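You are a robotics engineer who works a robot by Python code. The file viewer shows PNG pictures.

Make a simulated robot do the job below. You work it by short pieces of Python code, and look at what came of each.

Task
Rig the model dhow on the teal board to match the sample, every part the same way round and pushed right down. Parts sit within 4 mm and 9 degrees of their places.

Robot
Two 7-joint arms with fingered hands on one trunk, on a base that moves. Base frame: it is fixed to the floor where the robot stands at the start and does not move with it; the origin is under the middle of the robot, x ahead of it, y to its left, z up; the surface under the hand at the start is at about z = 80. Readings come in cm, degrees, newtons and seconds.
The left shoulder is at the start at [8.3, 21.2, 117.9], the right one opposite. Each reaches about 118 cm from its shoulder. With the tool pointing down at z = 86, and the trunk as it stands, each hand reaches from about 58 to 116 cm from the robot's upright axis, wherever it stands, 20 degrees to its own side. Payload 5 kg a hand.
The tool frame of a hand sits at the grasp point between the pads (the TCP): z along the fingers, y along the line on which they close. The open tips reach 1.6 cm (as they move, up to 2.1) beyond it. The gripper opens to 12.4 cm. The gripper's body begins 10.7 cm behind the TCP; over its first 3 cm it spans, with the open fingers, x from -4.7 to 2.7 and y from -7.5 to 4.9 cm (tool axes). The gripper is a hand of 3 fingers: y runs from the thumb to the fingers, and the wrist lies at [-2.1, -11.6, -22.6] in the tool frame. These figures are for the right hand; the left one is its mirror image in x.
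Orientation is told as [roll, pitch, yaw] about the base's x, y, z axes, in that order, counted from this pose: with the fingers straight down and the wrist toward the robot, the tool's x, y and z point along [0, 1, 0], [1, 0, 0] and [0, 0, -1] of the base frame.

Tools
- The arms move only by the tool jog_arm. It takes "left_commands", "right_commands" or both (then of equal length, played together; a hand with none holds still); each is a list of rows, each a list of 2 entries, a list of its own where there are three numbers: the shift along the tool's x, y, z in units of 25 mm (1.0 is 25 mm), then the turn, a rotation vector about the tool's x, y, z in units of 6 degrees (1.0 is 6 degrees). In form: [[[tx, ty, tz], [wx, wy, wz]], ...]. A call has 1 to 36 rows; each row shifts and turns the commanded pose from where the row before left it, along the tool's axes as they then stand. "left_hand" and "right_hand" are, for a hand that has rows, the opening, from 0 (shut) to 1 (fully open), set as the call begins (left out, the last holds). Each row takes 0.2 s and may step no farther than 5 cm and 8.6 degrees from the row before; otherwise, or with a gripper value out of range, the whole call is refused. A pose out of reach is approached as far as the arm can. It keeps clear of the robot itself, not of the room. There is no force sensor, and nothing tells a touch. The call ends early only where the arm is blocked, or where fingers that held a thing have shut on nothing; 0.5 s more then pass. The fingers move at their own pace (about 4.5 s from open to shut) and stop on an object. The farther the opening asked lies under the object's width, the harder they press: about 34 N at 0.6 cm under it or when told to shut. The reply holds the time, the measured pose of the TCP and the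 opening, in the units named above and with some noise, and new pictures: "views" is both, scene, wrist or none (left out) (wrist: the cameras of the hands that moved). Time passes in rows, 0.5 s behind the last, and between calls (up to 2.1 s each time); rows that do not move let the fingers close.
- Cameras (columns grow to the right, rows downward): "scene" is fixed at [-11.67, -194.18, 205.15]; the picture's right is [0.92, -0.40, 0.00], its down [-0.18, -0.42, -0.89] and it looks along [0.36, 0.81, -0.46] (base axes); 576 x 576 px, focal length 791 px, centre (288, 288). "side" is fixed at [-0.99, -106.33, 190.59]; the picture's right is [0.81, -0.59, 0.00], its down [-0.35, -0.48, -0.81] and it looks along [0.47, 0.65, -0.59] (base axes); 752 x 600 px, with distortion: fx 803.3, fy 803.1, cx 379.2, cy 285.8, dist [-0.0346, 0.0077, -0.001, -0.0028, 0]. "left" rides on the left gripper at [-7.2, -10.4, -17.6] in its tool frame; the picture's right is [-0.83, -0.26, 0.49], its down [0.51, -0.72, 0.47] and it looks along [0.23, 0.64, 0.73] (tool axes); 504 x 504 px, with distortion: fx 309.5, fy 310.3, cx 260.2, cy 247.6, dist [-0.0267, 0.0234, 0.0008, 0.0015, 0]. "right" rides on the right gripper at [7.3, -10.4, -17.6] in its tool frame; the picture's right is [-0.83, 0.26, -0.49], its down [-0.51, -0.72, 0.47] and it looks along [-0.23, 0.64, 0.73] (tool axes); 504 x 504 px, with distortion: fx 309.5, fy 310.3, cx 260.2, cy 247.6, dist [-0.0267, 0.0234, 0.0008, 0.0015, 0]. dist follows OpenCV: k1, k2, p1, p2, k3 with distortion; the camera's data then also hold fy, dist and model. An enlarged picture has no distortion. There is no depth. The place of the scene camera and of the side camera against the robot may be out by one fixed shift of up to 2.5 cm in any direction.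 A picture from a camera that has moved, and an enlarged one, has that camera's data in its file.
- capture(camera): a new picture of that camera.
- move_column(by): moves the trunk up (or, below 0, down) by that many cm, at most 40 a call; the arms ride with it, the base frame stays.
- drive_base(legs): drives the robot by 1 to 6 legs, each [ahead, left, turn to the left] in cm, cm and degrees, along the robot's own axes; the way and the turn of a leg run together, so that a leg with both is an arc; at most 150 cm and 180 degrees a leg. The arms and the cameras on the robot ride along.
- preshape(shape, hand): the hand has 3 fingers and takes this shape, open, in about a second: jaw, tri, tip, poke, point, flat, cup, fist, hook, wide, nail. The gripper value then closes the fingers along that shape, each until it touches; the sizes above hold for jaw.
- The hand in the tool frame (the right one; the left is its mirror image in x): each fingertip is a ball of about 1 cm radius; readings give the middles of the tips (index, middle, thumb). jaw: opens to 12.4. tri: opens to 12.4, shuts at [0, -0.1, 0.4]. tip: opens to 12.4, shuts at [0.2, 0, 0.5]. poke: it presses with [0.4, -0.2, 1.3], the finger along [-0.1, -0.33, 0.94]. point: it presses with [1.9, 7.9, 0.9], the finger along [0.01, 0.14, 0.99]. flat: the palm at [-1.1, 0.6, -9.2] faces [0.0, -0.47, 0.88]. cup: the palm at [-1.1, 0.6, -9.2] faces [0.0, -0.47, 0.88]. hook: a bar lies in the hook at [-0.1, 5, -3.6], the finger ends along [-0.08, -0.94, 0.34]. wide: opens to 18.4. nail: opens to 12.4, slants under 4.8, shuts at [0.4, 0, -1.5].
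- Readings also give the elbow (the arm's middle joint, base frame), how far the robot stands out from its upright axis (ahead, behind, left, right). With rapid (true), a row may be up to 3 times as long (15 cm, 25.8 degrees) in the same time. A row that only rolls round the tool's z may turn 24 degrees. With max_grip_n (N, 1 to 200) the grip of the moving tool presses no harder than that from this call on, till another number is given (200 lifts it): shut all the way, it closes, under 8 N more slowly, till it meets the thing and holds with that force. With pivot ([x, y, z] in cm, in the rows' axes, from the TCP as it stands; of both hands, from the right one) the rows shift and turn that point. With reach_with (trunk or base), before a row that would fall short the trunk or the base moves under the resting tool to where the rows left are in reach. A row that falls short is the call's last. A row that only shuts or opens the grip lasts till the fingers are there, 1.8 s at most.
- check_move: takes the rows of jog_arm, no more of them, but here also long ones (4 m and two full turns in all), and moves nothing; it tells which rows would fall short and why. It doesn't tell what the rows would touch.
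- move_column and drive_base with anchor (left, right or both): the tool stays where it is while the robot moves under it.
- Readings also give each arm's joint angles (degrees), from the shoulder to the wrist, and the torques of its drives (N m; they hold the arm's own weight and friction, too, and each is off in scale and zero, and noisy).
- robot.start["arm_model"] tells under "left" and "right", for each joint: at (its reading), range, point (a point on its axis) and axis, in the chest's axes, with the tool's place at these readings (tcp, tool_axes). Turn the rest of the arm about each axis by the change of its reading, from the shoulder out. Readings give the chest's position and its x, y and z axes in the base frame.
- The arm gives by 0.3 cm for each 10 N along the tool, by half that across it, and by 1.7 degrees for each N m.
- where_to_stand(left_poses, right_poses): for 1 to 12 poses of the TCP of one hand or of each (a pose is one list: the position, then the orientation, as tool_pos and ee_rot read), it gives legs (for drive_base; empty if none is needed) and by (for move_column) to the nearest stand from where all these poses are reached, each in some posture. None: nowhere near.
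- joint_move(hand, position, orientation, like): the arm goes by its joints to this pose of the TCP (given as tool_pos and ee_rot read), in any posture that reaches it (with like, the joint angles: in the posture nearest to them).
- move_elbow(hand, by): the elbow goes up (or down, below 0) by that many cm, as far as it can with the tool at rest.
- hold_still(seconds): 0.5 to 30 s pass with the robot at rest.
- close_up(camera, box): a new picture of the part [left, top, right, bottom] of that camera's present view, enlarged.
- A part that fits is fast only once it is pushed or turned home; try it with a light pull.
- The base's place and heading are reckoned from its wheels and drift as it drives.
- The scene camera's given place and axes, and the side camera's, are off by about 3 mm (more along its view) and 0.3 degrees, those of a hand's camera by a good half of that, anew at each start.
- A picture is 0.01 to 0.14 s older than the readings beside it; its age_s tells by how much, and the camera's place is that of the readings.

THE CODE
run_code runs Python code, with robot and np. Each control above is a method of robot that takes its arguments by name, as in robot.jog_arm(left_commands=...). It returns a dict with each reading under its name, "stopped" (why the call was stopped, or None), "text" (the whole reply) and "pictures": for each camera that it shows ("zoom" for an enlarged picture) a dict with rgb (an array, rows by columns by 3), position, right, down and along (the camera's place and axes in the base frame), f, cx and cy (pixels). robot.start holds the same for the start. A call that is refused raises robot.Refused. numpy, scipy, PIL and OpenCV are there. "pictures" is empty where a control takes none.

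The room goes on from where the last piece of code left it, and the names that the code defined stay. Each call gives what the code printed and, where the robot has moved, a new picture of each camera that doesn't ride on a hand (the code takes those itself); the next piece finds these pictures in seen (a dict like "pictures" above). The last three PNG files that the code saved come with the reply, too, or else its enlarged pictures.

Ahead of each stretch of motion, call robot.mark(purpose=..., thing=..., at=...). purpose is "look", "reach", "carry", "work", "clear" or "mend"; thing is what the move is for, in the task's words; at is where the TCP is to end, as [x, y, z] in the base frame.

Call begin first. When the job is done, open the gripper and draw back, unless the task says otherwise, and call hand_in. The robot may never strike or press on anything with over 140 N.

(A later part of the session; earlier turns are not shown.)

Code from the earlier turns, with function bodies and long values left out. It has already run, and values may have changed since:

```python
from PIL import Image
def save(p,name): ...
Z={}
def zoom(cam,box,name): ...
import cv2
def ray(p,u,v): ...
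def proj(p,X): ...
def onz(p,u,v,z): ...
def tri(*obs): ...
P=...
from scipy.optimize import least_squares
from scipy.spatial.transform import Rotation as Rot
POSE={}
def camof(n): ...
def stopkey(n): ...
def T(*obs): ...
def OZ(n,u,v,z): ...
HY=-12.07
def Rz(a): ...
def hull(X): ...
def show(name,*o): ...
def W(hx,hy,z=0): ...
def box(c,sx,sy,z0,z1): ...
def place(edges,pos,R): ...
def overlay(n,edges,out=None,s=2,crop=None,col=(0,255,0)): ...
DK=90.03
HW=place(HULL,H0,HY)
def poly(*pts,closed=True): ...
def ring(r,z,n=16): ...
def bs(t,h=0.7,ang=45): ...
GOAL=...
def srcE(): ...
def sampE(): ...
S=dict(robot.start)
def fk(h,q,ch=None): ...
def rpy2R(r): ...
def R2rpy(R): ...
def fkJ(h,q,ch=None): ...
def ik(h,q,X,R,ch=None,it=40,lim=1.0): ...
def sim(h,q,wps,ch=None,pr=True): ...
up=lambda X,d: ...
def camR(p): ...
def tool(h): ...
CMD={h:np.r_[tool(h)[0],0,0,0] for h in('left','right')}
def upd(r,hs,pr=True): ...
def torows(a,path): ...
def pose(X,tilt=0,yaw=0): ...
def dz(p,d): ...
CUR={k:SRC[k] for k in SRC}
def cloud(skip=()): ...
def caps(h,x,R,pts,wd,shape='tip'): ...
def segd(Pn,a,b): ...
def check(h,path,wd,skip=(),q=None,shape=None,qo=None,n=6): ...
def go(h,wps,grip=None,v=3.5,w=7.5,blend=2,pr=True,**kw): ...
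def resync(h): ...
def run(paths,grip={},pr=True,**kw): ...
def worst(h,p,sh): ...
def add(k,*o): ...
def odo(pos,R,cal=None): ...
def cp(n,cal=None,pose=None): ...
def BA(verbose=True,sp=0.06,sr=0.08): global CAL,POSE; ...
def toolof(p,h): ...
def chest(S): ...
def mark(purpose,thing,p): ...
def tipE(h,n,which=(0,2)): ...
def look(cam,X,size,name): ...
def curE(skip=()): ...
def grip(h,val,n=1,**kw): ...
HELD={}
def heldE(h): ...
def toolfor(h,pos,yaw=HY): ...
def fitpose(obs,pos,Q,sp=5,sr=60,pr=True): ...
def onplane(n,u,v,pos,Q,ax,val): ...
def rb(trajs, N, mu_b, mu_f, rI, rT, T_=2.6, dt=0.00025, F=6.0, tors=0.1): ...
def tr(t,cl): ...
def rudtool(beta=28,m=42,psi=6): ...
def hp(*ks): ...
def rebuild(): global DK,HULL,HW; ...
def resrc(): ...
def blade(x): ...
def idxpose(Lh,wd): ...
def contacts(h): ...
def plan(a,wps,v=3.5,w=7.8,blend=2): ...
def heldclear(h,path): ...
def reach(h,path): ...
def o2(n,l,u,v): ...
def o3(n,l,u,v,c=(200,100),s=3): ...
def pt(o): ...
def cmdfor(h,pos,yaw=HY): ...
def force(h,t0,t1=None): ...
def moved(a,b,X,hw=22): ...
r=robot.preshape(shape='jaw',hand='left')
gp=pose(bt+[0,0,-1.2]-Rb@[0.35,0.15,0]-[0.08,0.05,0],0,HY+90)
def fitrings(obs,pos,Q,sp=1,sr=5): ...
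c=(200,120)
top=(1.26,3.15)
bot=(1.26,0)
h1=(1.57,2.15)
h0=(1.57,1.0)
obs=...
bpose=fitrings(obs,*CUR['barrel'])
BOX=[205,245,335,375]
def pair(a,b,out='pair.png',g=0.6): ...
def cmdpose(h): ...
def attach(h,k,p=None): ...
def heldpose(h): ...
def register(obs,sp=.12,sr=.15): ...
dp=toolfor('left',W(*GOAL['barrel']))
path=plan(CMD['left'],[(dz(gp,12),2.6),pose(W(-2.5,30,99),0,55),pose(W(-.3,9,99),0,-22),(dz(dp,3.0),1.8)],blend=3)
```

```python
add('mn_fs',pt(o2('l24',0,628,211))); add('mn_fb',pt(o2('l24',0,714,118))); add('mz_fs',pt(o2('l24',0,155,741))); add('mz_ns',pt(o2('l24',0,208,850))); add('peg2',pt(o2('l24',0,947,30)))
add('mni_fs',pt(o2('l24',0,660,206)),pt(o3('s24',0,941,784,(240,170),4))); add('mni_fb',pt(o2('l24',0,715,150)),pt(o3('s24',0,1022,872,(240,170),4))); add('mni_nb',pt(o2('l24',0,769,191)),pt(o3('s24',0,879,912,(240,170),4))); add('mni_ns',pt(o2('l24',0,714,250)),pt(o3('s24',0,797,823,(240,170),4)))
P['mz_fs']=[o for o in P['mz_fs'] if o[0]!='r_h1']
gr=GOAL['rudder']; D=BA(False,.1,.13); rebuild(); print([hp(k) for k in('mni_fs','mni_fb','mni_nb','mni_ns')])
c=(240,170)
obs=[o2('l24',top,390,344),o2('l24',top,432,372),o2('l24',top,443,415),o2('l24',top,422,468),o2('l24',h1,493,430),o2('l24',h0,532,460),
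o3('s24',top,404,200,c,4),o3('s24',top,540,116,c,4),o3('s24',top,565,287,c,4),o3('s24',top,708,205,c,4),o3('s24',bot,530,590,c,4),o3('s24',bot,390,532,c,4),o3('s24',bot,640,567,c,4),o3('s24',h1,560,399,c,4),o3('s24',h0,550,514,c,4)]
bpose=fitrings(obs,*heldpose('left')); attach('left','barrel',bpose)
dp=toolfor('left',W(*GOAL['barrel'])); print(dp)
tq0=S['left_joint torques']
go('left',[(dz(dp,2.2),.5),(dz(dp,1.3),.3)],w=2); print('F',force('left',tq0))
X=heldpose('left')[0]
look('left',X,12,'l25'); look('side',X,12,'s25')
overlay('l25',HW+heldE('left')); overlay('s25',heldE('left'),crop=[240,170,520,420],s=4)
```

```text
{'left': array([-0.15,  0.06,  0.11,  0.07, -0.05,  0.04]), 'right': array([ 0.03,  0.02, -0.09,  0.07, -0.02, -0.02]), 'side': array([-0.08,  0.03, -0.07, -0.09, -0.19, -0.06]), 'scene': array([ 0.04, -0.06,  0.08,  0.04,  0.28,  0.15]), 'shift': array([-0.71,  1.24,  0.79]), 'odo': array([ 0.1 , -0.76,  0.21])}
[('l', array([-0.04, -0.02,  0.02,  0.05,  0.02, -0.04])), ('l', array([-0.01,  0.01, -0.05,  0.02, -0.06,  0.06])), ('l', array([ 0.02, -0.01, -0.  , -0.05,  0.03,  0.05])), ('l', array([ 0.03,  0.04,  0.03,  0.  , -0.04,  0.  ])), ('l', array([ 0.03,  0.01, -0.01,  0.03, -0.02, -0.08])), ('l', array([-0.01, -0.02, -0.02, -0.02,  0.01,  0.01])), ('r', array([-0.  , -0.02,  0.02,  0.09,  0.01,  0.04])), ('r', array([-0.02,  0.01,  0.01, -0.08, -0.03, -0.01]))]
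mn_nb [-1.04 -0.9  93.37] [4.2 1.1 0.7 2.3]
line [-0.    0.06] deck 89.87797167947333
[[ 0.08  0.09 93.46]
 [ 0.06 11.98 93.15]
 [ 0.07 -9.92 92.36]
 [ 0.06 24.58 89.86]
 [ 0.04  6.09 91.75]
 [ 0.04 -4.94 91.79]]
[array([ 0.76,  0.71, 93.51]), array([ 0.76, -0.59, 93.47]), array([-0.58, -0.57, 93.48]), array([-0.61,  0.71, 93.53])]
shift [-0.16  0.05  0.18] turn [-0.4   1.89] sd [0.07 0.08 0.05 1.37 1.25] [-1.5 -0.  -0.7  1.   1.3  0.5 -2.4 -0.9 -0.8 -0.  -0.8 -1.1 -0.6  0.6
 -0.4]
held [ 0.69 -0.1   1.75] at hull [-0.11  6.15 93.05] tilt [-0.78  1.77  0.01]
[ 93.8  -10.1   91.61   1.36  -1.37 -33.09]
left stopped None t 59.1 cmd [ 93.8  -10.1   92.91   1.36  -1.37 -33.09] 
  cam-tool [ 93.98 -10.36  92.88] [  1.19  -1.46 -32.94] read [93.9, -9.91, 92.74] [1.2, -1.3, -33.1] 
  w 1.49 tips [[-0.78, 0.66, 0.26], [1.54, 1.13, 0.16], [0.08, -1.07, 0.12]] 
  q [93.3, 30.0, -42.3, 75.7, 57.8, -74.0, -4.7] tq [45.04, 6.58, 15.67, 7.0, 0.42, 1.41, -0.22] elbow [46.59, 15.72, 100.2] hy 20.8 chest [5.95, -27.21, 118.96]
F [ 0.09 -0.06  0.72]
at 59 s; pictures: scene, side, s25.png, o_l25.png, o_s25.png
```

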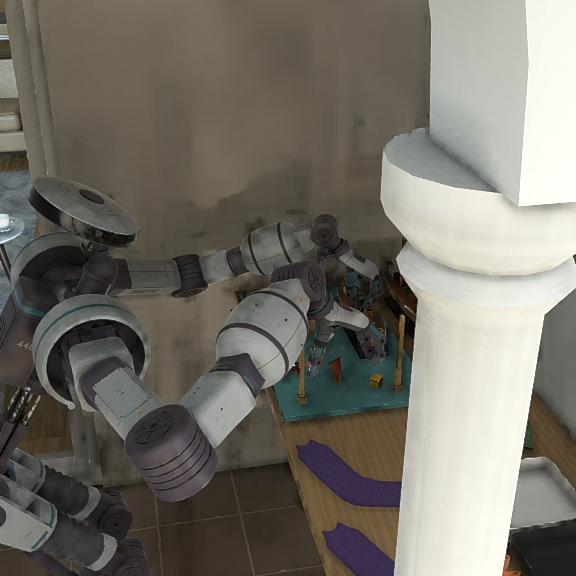

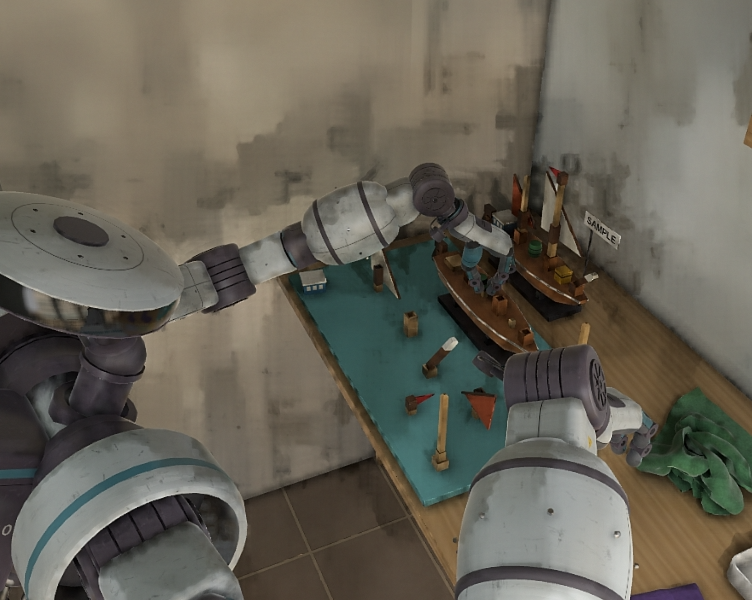

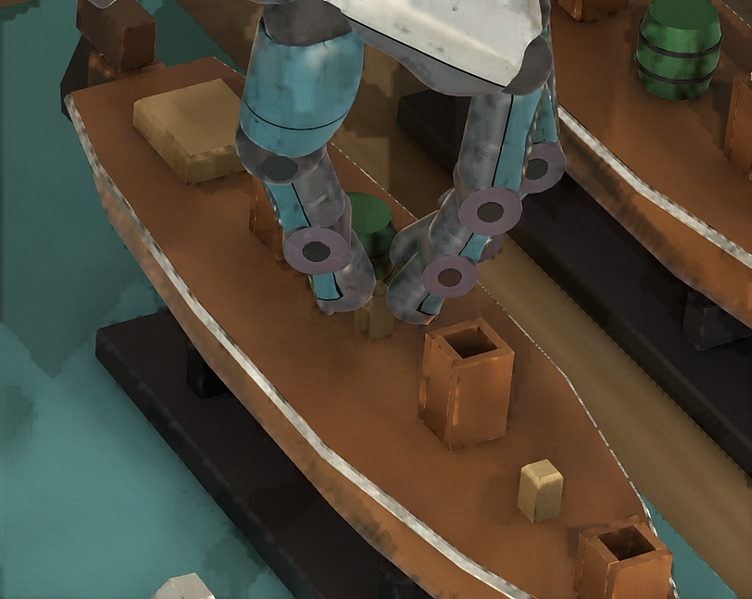

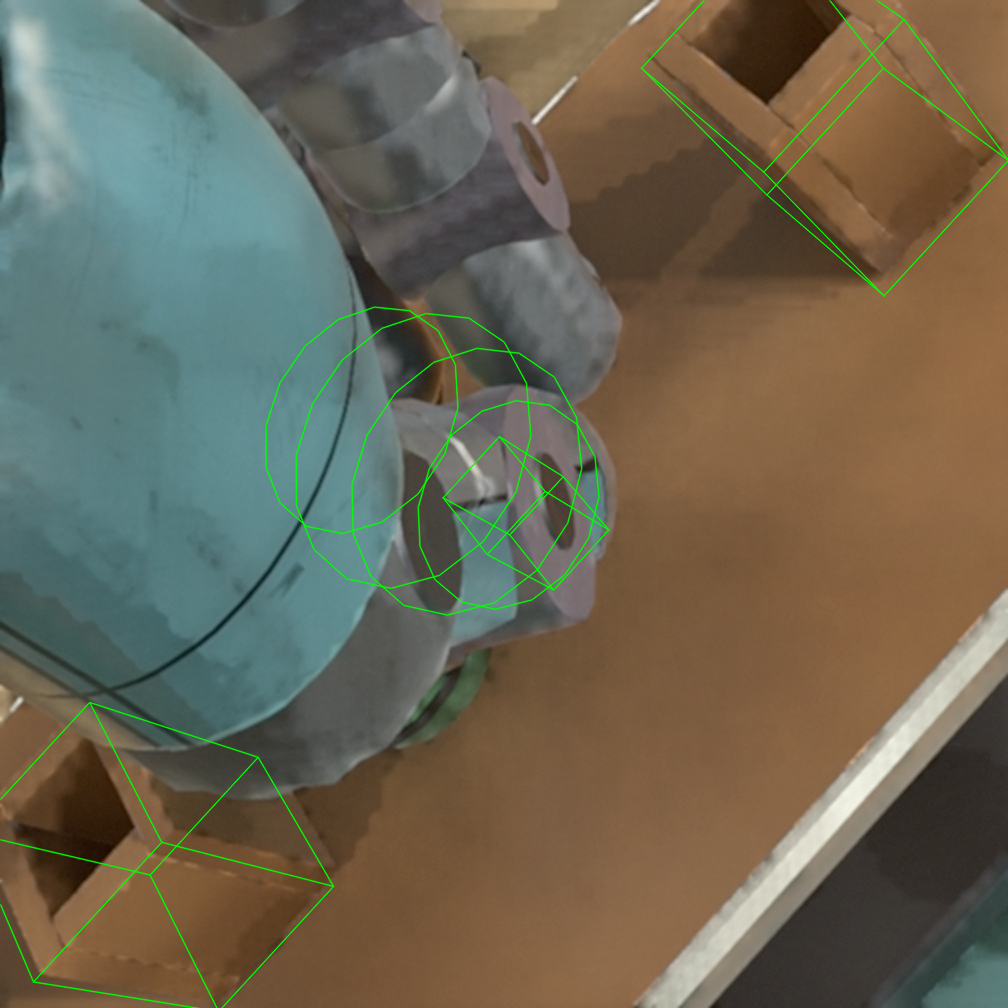

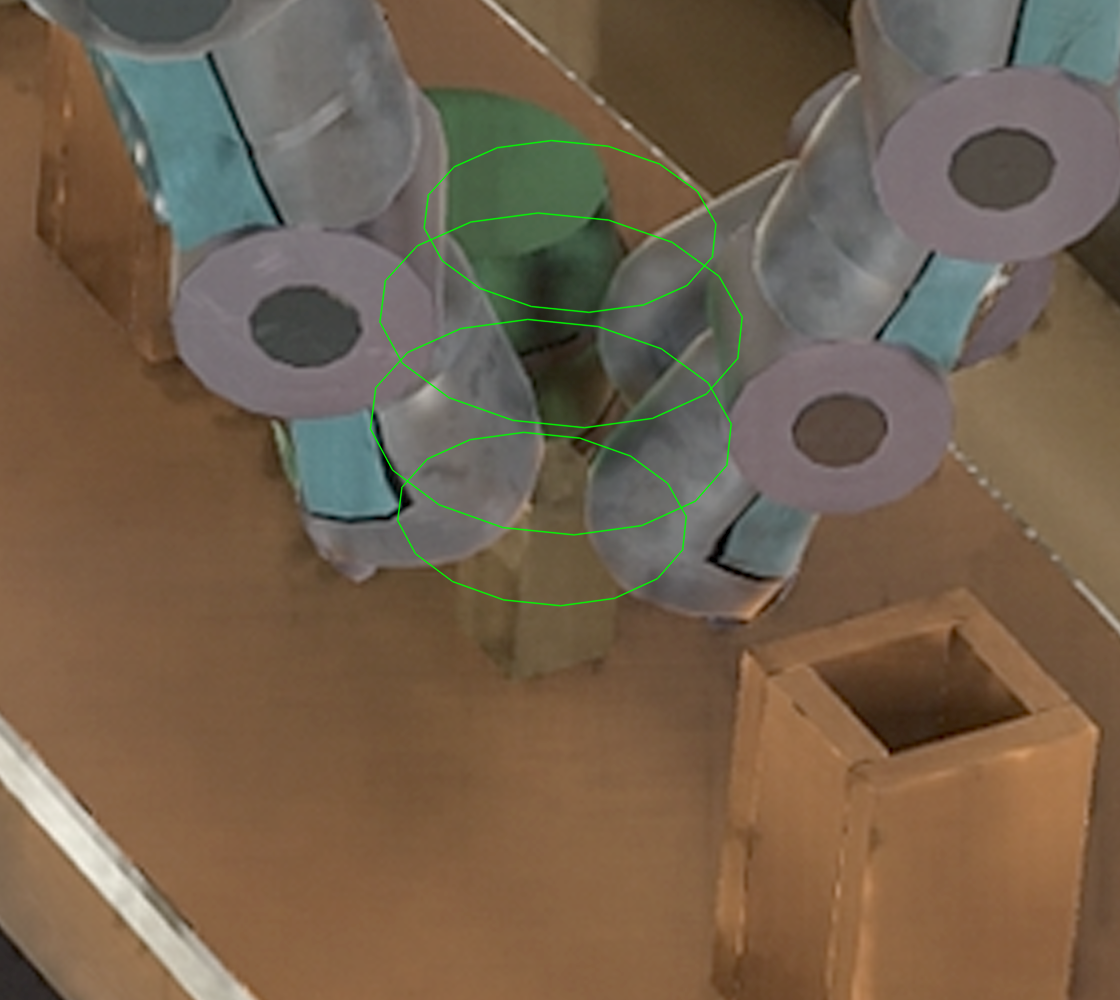

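```python
print(hull(OZ('s25',*o3('s25',0,455,172,(240,170),4)[2:],DK+3.15)))
p1=pose(W(0,8.3,96.5),0,HY)
mark('mend','barrel',p1)
go('left',[(dz(CMD['left'],2.6),1.2),p1],pr=False)
r=robot.preshape(shape='tip',hand='left'); upd(r,['left'])
X=W(0,8.7,91.5)
look('left',X,20,'l26'); look('side',X,12,'s26'); look('scene',X,12,'c26')
overlay('l26',HW); overlay('s26',[],crop=[240,170,520,420],s=4); overlay('c26',[],crop=[180,180,400,400],s=4)
```

```text
[ 0.53  8.71 93.03]
STOPPED stopped in row 1 (left hand): the held thing left the tool; the commanded pose is now the measured one
left stopped stopped in row 1 (left hand): the held thing left the tool; the commanded pose is now the measured one t 59.9 cmd [ 93.98 -10.35  92.92   1.19  -1.49 -32.93] 
  cam-tool [ 93.98 -10.35  92.92] [  1.19  -1.49 -32.93] read [93.9, -9.91, 92.78] [1.2, -1.3, -33.1] 
  w 0.02 tips [[-0.94, 0.58, 0.48], [1.47, 0.7, 0.46], [-0.05, -1.03, 0.38]] 
  q [93.3, 30.0, -42.3, 75.7, 57.8, -74.0, -4.7] tq [46.01, 6.46, 16.06, 7.7, 0.23, 1.43, -0.01] elbow [46.8, 15.45, 100.25] hy 20.5 chest [5.94, -27.21, 118.97]
Traceback (most recent call last):
  File "code60", line 5, in <module>
    go('left',[(dz(CMD['left'],2.6),1.2),p1],pr=False)
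    ~~^^^^^^^^^^^^^^^^^^^^^^^^^^^^^^^^^^^^^^^^^^^^^^^^
  File "code21", line 69, in go
    def go(h,wps,grip=None,v=3.5,w=7.5,blend=2,pr=True,**kw): return run({h:plan(CMD[h],wps,v,w,blend)},{h:grip},pr,**kw)
                                                                     ~~~^^^^^^^^^^^^^^^^^^^^^^^^^^^^^^^^^^^^^^^^^^^^^^^^^
  File "code22", line 18, in run
    upd(r,list(paths),True); raise RuntimeError('stopped')
                             ^^^^^^^^^^^^^^^^^^^^^^^^^^^^^
RuntimeError: stopped
at 60 s; pictures: scene, side
```

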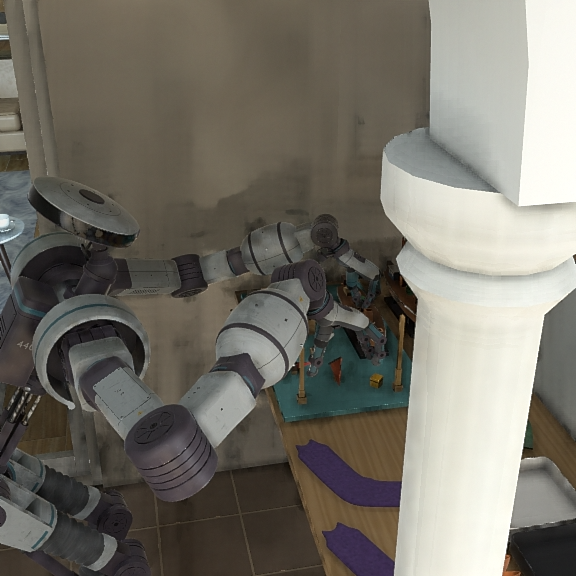

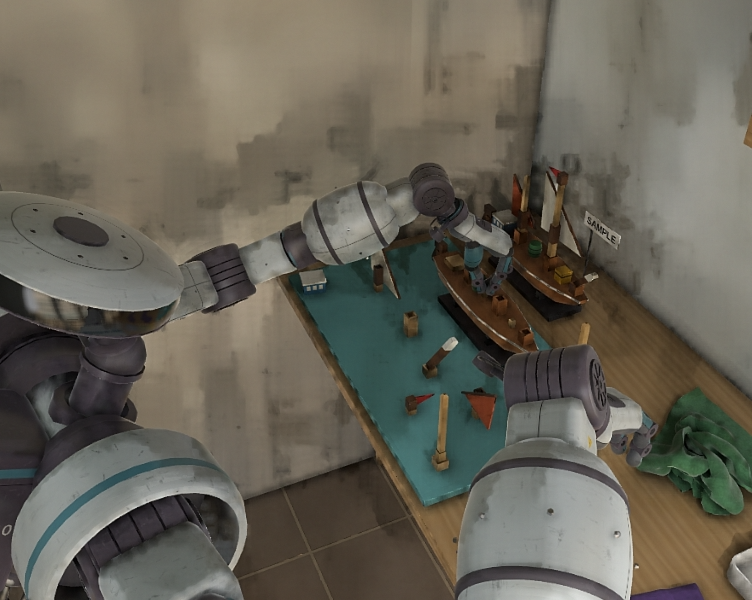

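```python
CMD['left']=np.array([93.88,-10.2,92.9,1.25,-1.4,-33.0])
go('left',[(dz(CMD['left'],2.6),1.2),p1],pr=False)
r=robot.preshape(shape='tip',hand='left'); upd(r,['left'])
X=W(0,8.7,91.5)
look('left',X,20,'l26'); look('side',X,12,'s26'); look('scene',X,12,'c26')
overlay('l26',HW); overlay('s26',[],crop=[240,170,520,420],s=4); overlay('c26',[],crop=[180,180,400,400],s=4)
```

```text
left stopped None t 62.8 cmd [ 94.56  -7.28  96.5    0.     0.   -12.07] 
  cam-tool [94.67 -7.49 96.49] [ -0.12  -0.04 -12.34] read [94.69, -7.08, 96.52] [0.0, 0.1, -12.4] 
  w 11.29 tips [[-0.02, 6.58, 0.47], [1.31, -0.49, -5.51], [0.06, -6.77, 0.3]] 
  q [95.4, 30.3, -42.1, 77.7, 47.0, -80.1, 16.7] tq [44.46, 7.35, 15.28, 6.8, -0.02, 1.4, -0.07] elbow [47.16, 15.77, 101.84] hy 20.9 chest [5.94, -27.21, 118.97]
at 64 s; pictures: scene, side, o_l26.png, o_s26.png, o_c26.png
```

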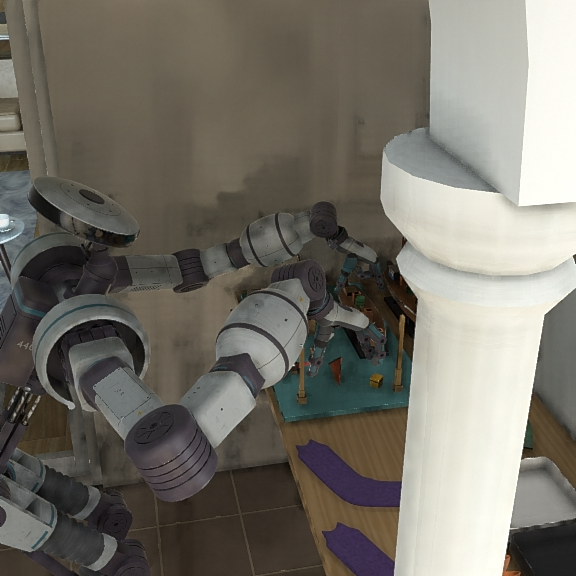

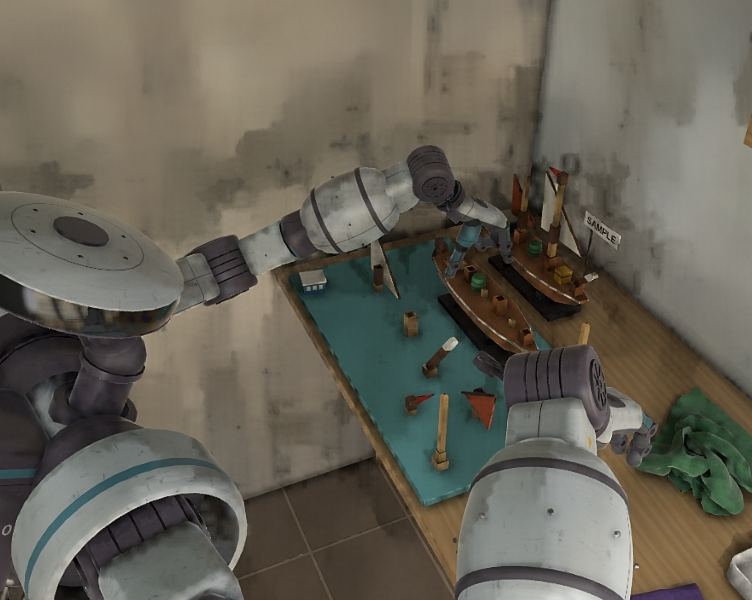

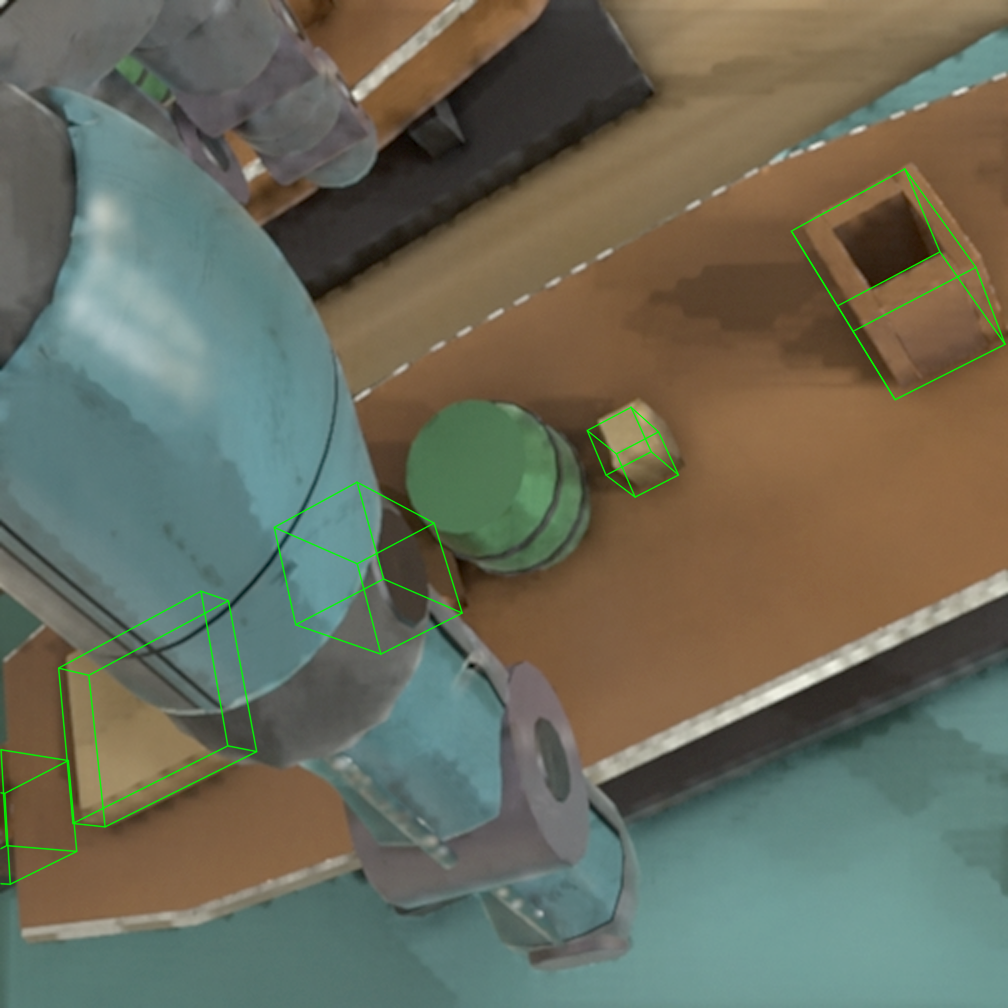

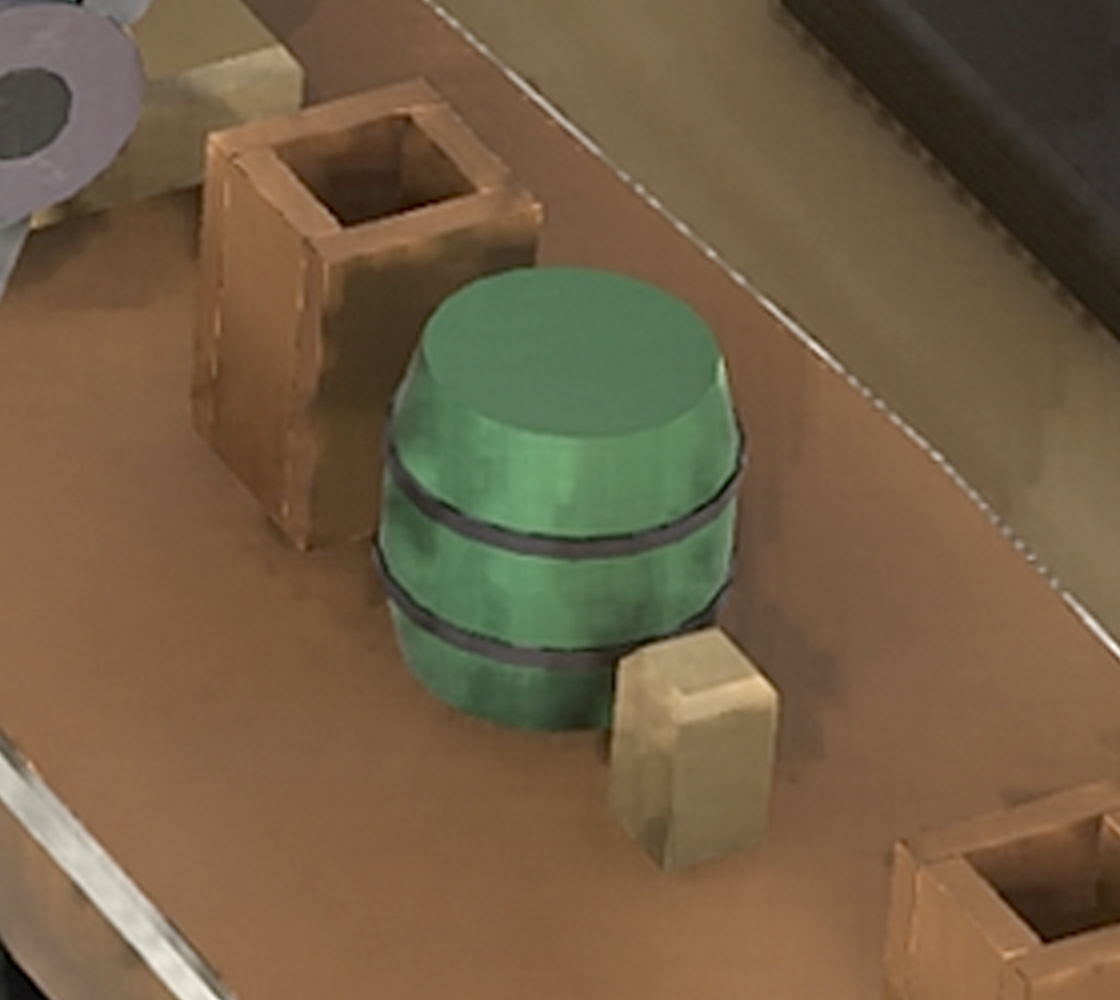

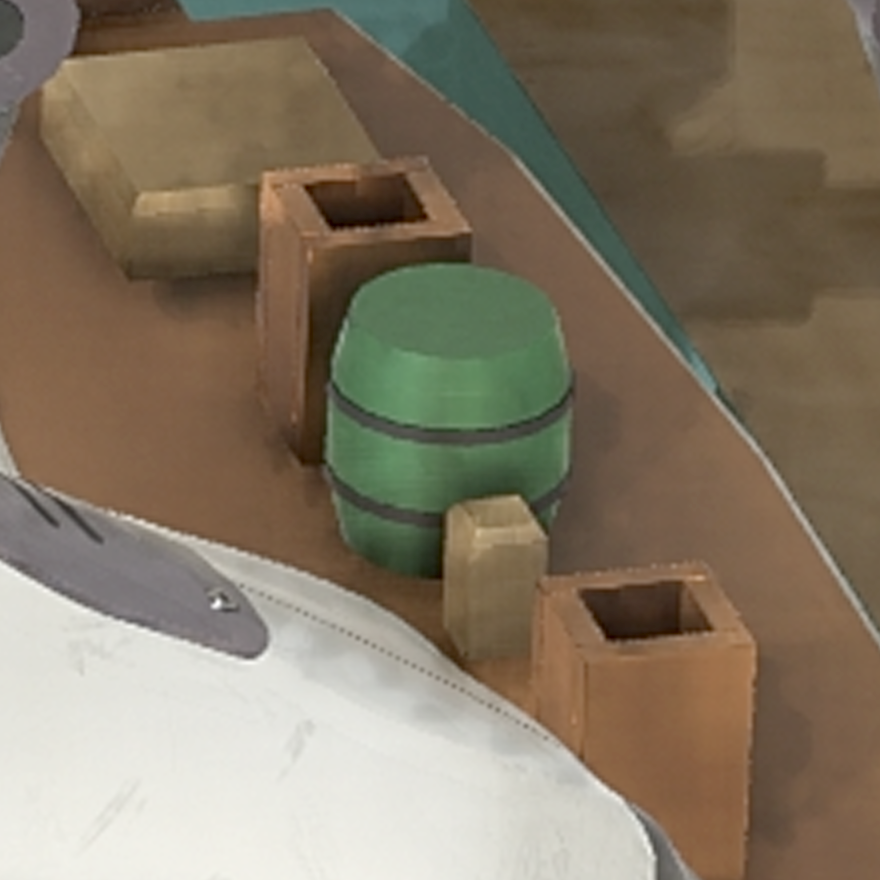

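```python
def truetool(n):
    """tool pose from a registered hand picture"""
    h=camof(n); x,R=toolof(Z[n],h); k=stopkey(n); d=POSE.get(k,np.zeros(6)); c0=cp(n,None,{})['position']; dR=cv2.Rodrigues(np.radians(d[3:]))[0]
    x=dR@(x-c0)+c0+d[:3]; R=dR@R; print('true-cmd',x-CMD[h][:3],R2rpy(R)-CMD[h][3:]); return x,R
register([o2('l26',D['mn_fs'][0],797,226),o2('l26',D['mn_fb'][0],912,162),o2('l26',D['mni_ns'][0],871,289),o2('l26',D['mni_fb'][0],902,191),o2('l26',D['peg1'][0],625,428),o2('l26',D['rail_ns'][0],22,930)])
bt,e=T(pt(o2('l26',0,467,467)),pt(o3('s26',0,571,352,(240,170),4)),pt(o3('c26',0,452,313,(180,180),4))); print(hull(bt),e)
x,R=truetool('l26'); off=x-CMD['left'][:3]
CUR['barrel']=(bt-[0,0,3.15],HY)
gp=pose(bt+[0,0,-1.2]-R@[-0.08,-0.1,0]-off,0,HY); print(gp)
path=plan(CMD['left'],[(dz(gp,3),.4),(gp,.5)]); check('left',path,5,skip=['barrel'])
run({'left':path},{'left':4.2/12},max_grip_n=8)
look('left',X,12,'l27'); look('side',X,12,'s27')
overlay('l27',curE()+tipE('left','l27')); overlay('s27',curE()+tipE('left','s27'),crop=[220,170,540,420],s=4)
```

```text
reg [-0.03  0.12  0.06  0.09  0.    0.07] [3.  1.  0.6 0.6 2.9 1.3]
[ 0.22  8.82 93.15] [0.01, 0.02, 0.01]
true-cmd [ 0.07 -0.05  0.06] [-0.03 -0.01 -0.2 ]
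[ 94.92  -6.71  91.89   0.     0.   -12.07]
rows 13 ikerr 0.00 q [ 92  31 -42  77  46 -76  16] elb [ 46.  16. 100.] [('hull', (0.4, 'idx', 12)), ('table', (8.4, 'idx', 12)), ('sample', (11.3, 'palm', 11)), ('rudder', (12.8, 'mid', 12)), ('bowsprit', (12.8, 'thumb1', 12)), ('white', (14.3, 'thumb', 12))]
left stopped None t 70.5 cmd [ 94.92  -6.71  91.89   0.     0.   -12.07] 
  cam-tool [95.02 -6.74 91.84] [ -0.04  -0.05 -12.25] read [94.96, -6.29, 91.7] [0.0, 0.1, -12.4] 
  w 4.43 tips [[-0.12, 3.2, 0.55], [1.35, -0.35, -5.7], [0.07, -3.32, 0.41]] 
  q [92.2, 30.5, -42.1, 76.8, 45.8, -76.5, 15.9] tq [45.38, 7.01, 13.86, 7.41, -0.02, 1.24, -0.22] elbow [46.3, 16.23, 99.63] hy 21.2 chest [5.94, -27.21, 118.97]
at 71 s; pictures: scene, side, s27.png, o_l27.png, o_s27.png
```

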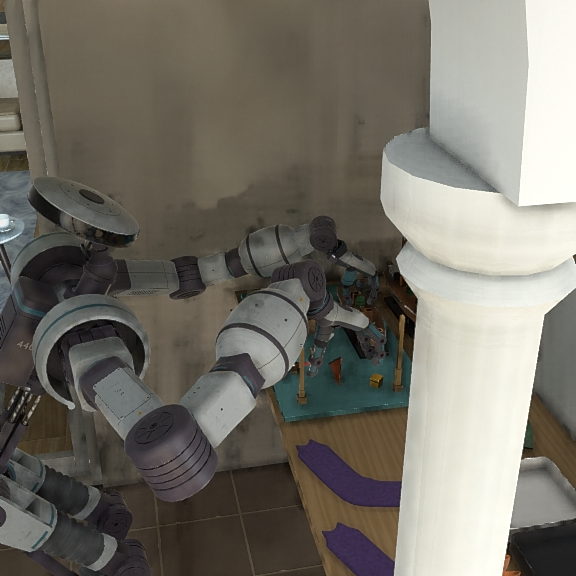

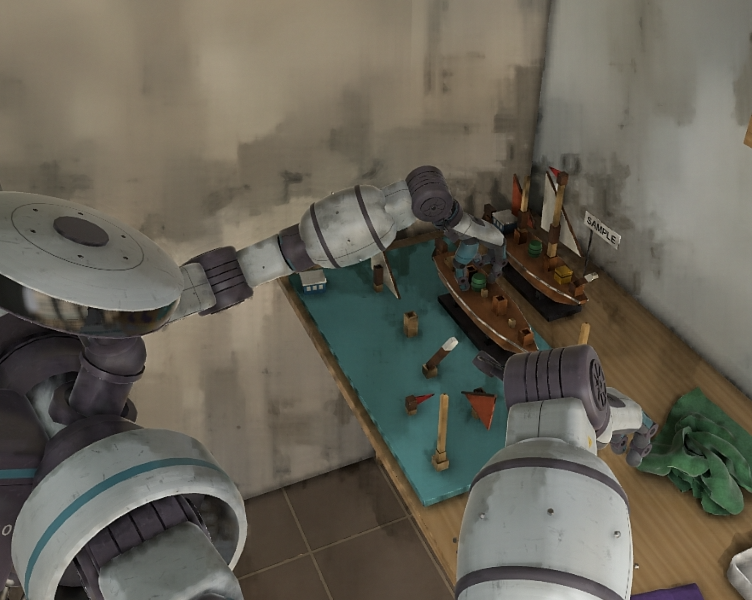

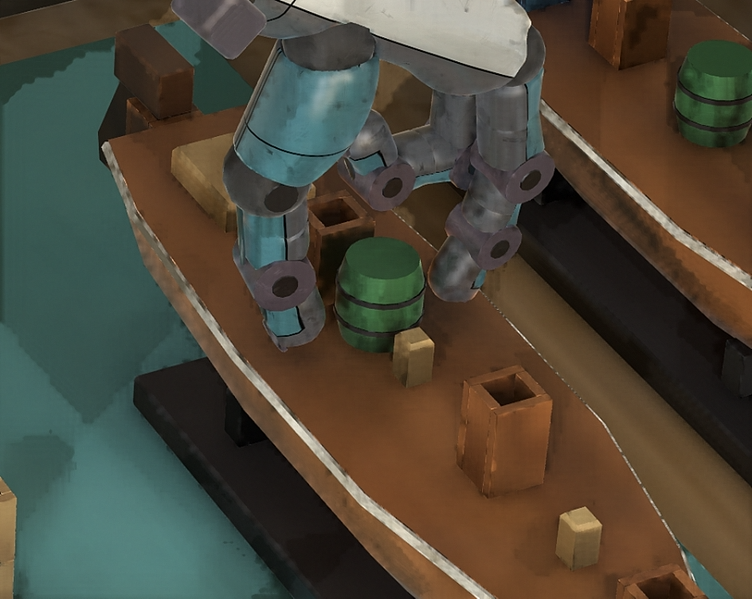

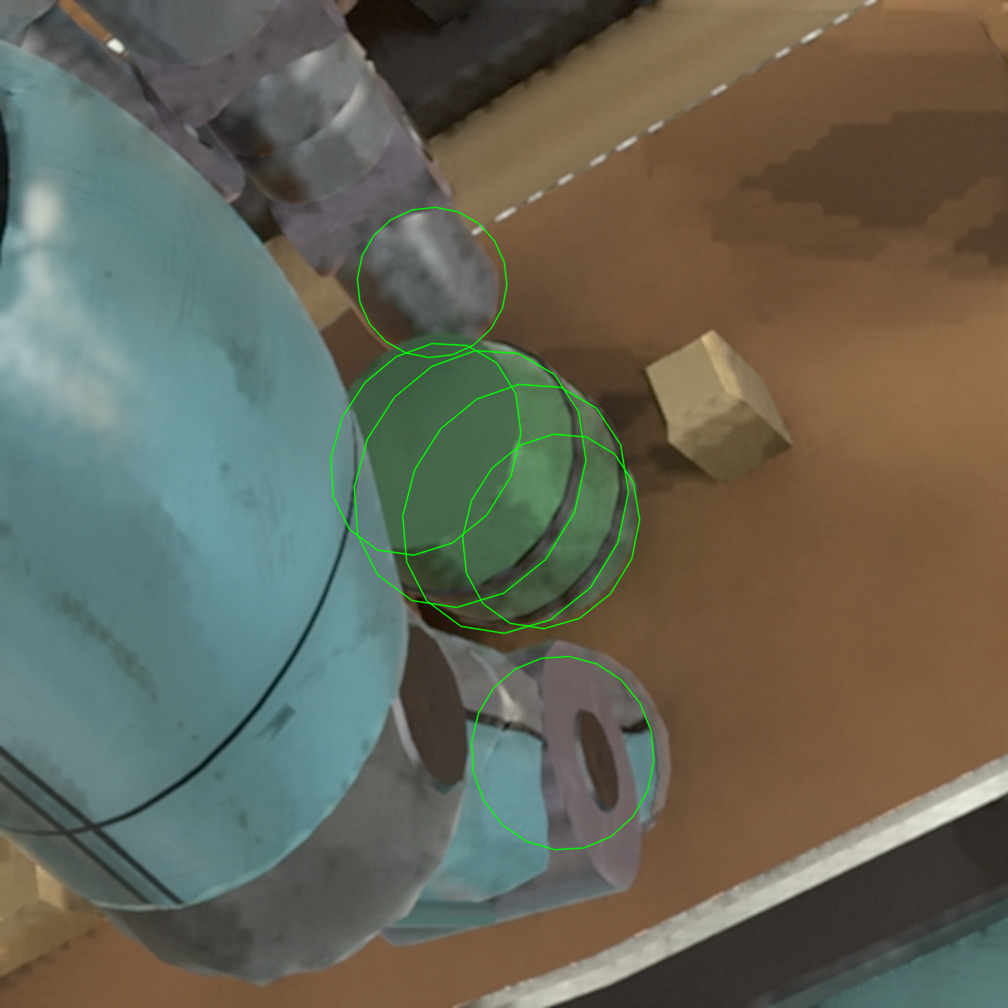

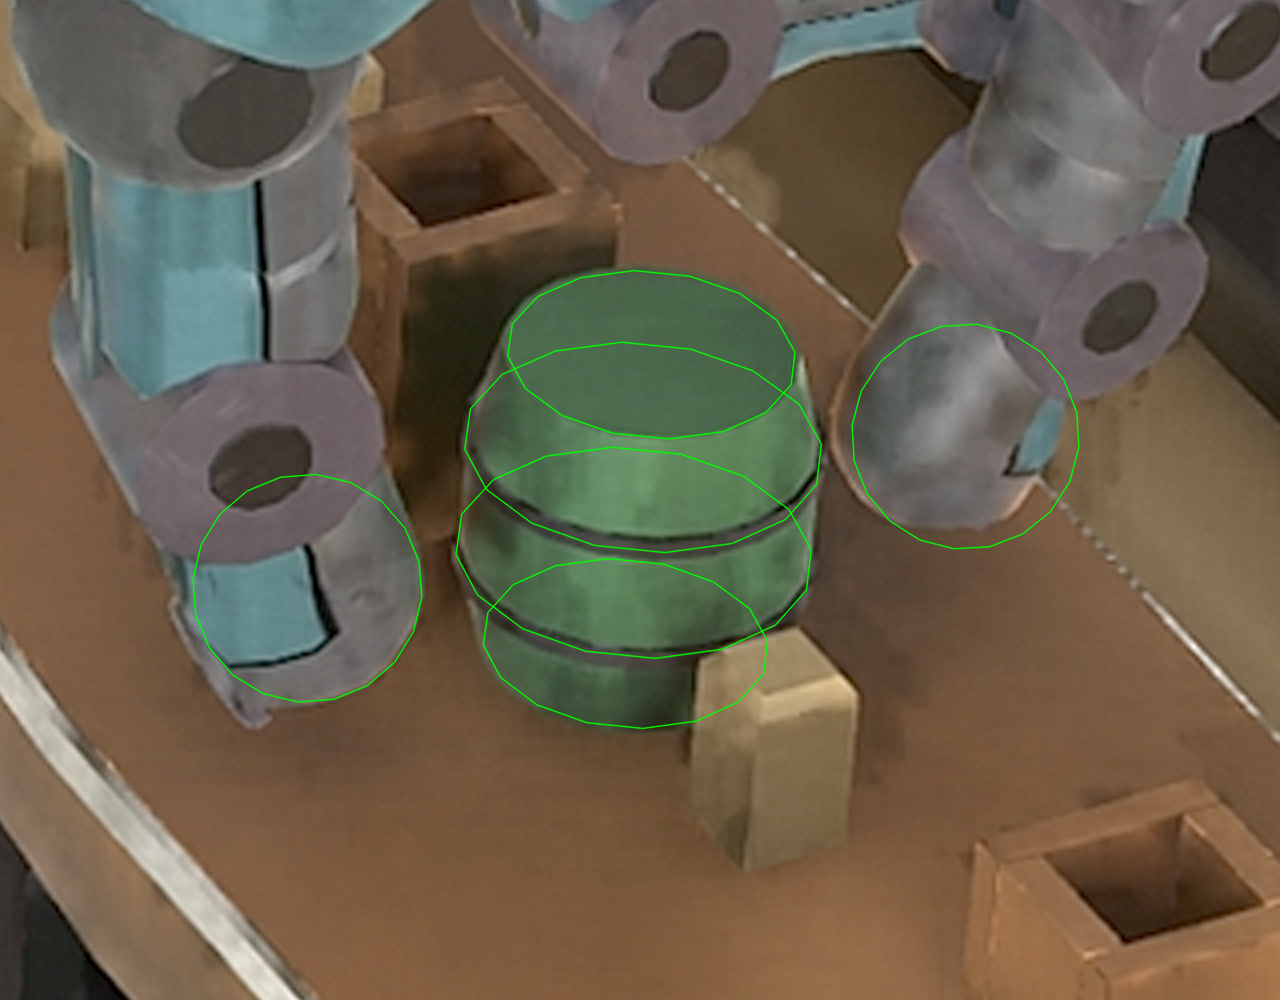

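```python
grip('left',0,max_grip_n=7)
look('left',X,12,'l28'); look('side',X,12,'s28')
overlay('l28',curE()+tipE('left','l28')); overlay('s28',curE()+tipE('left','s28'),crop=[220,170,540,420],s=4)
```

```text
left stopped None t 72.2 cmd [ 94.92  -6.71  91.89   0.     0.   -12.07] 
  cam-tool [95.01 -6.74 91.86] [ -0.05  -0.05 -12.25] read [94.96, -6.3, 91.72] [0.0, 0.1, -12.4] 
  w 2.56 tips [[-0.21, 2.0, 0.42], [1.36, -0.39, -6.41], [-0.01, -2.44, 0.26]] 
  q [92.2, 30.5, -42.1, 76.9, 45.8, -76.5, 15.9] tq [45.54, 7.17, 15.47, 7.07, -0.08, 1.4, -0.01] elbow [46.3, 16.23, 99.63] hy 21.2 chest [5.94, -27.21, 118.97]
at 72 s; pictures: scene, side, s28.png, o_l28.png, o_s28.png
```

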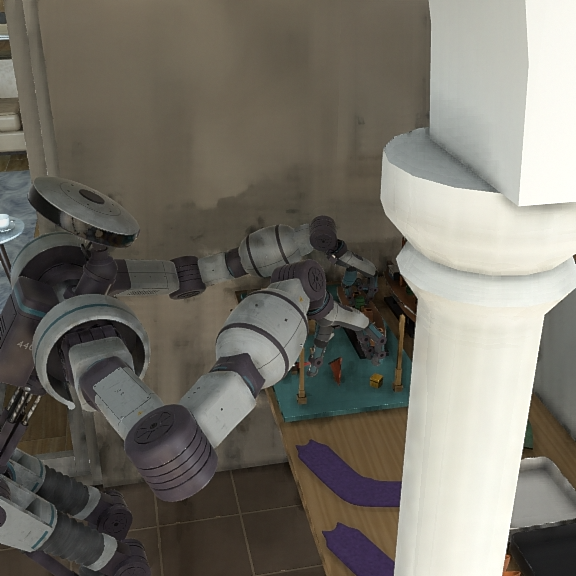

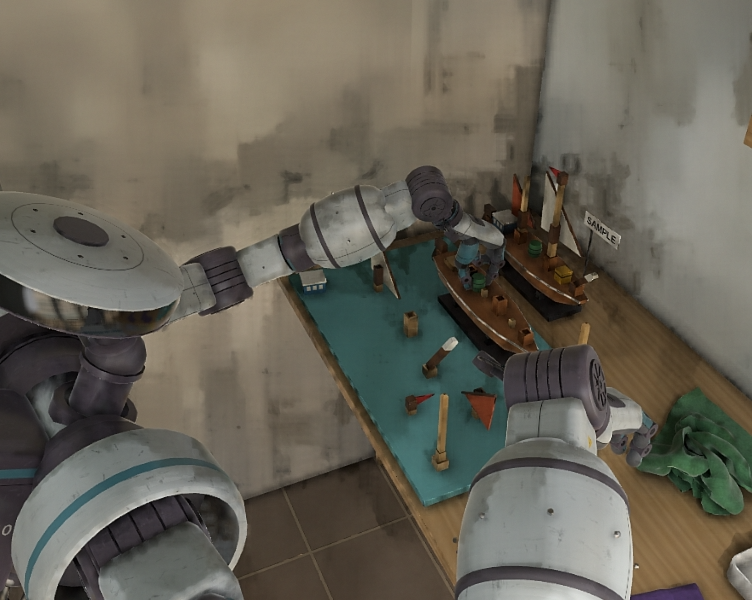

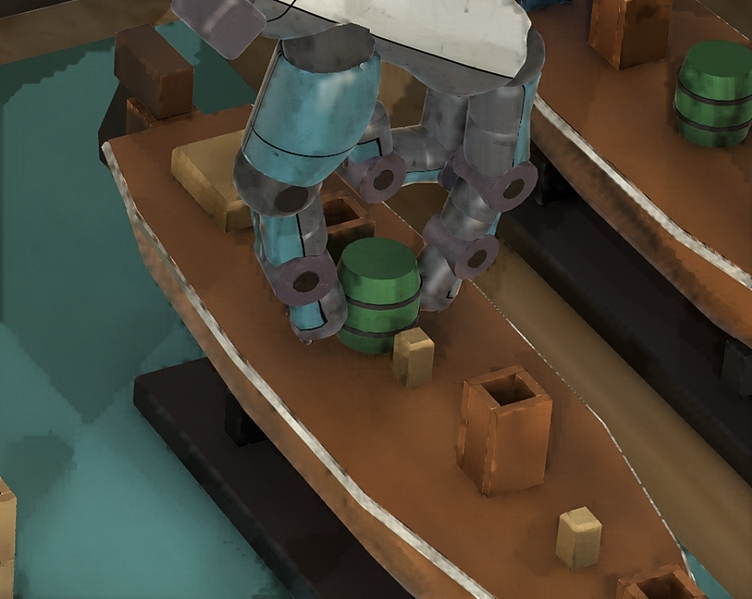

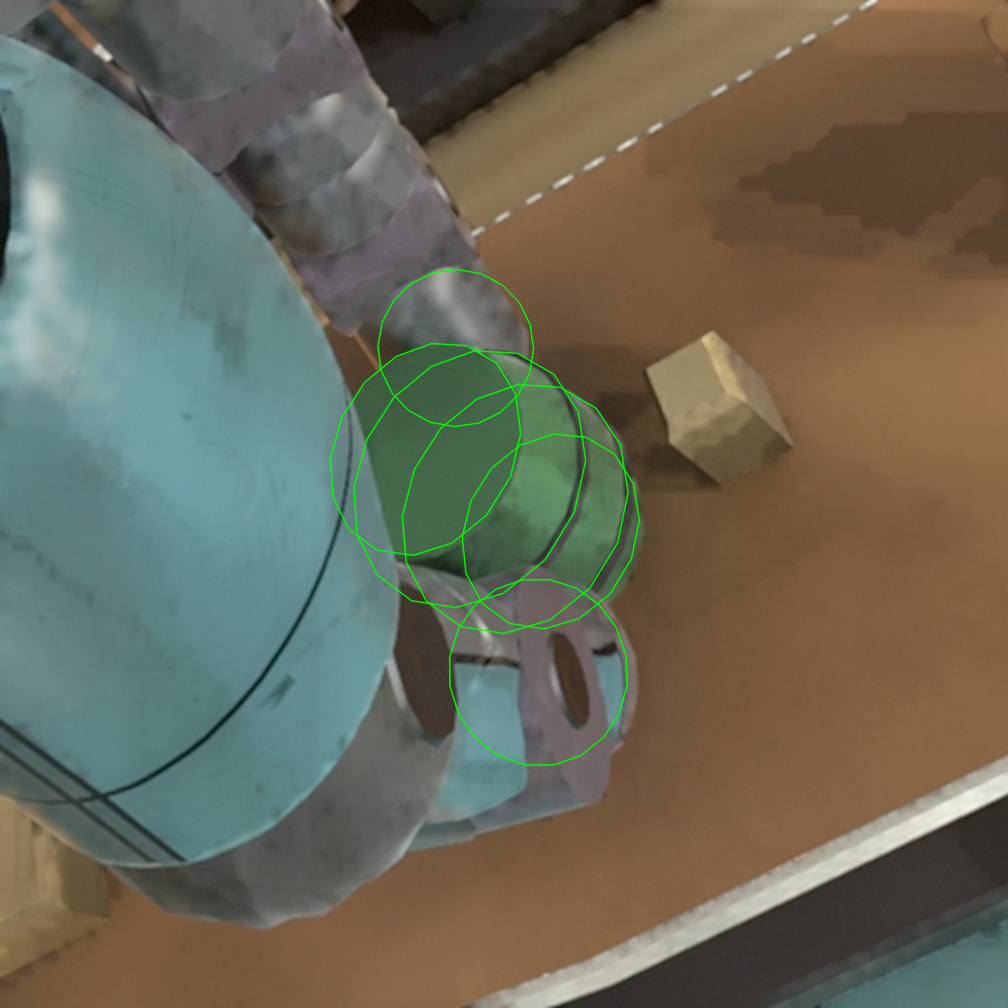

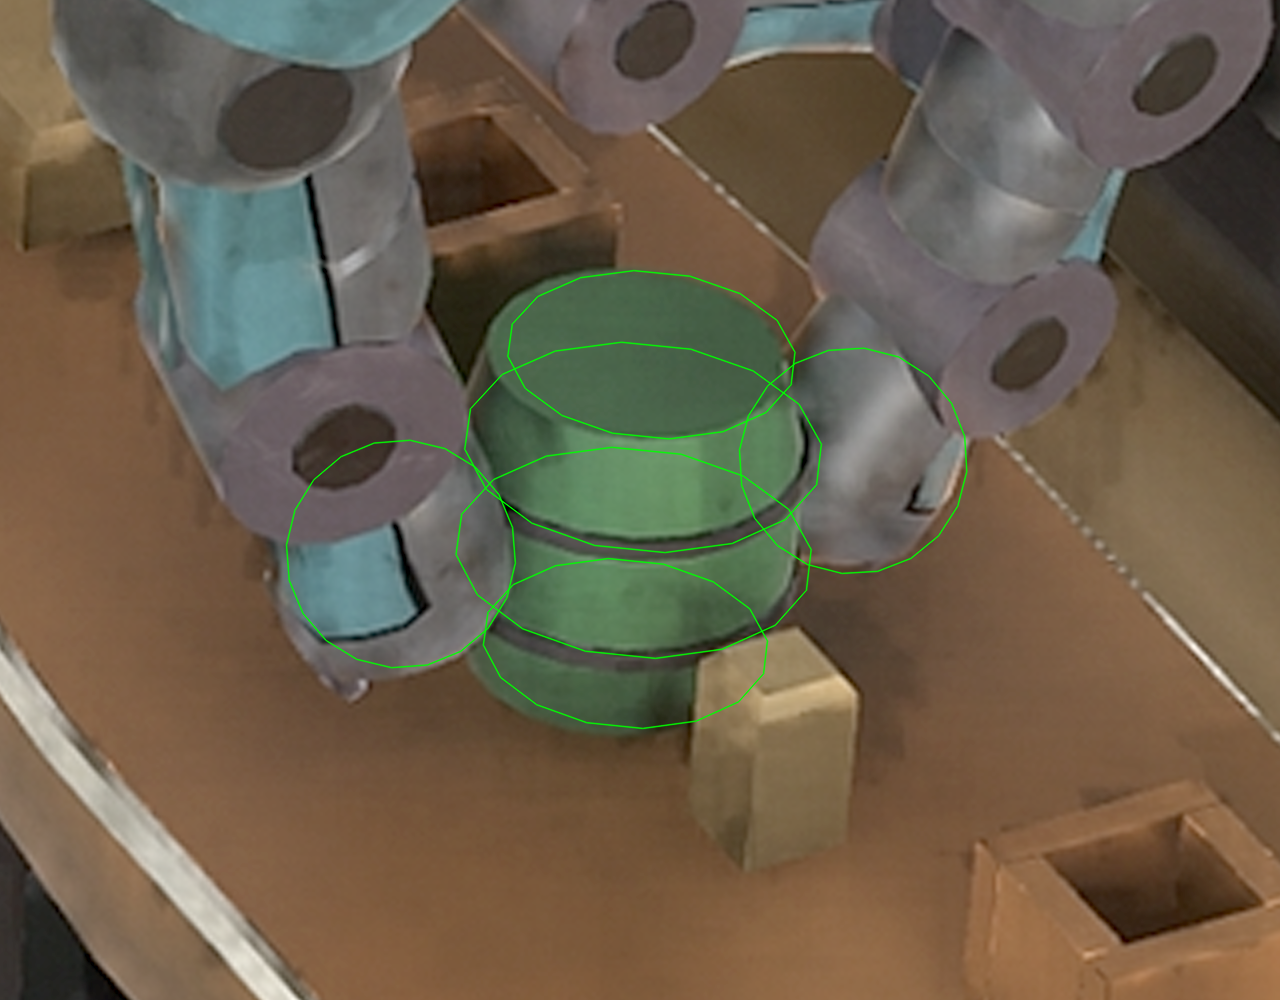

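```python
b2=OZ('s28',*o3('s28',0,635,354,(220,170),4)[2:],bt[2]); attach('left','barrel',(b2-[0,0,3.15],HY))
GOAL['barrel']=(0.05,6.09,bt[2]-3.15)
dp=toolfor('left',W(*GOAL['barrel']))
mark('carry','barrel',dp)
go('left',[dz(gp,2.7),dz(dp,2.7),(dz(dp,2.15),.5)],v=1.0,blend=1.5)
tq0=S['left_joint torques']
X=heldpose('left')[0]
look('left',X,12,'l29'); look('side',X,12,'s29'); look('scene',X,12,'c29')
overlay('l29',HW+heldE('left')); overlay('s29',HW+heldE('left'),crop=[240,170,520,420],s=4); overlay('c29',HW+heldE('left'),crop=[180,180,400,400],s=4)
```

```text
held [-0.06 -0.15  1.89] at hull [ 0.09  8.88 90.  ] tilt [-0.  0.  0.]
left stopped None t 74.3 cmd [ 94.3   -9.43  94.04   0.     0.   -12.07] 
  cam-tool [94.34 -9.61 94.06] [ -0.15  -0.02 -12.24] read [94.43, -9.16, 93.98] [0.0, 0.1, -12.4] 
  w 2.56 tips [[-0.21, 2.0, 0.42], [1.2, -0.33, -7.1], [-0.01, -2.44, 0.26]] 
  q [94.0, 29.3, -43.3, 78.5, 45.5, -78.8, 18.6] tq [44.82, 6.31, 16.33, 7.28, -0.26, 1.37, -0.05] elbow [47.19, 15.15, 100.3] hy 20.3 chest [5.99, -27.22, 118.94]
at 74 s; pictures: scene, side, o_l29.png, o_s29.png, o_c29.png
```

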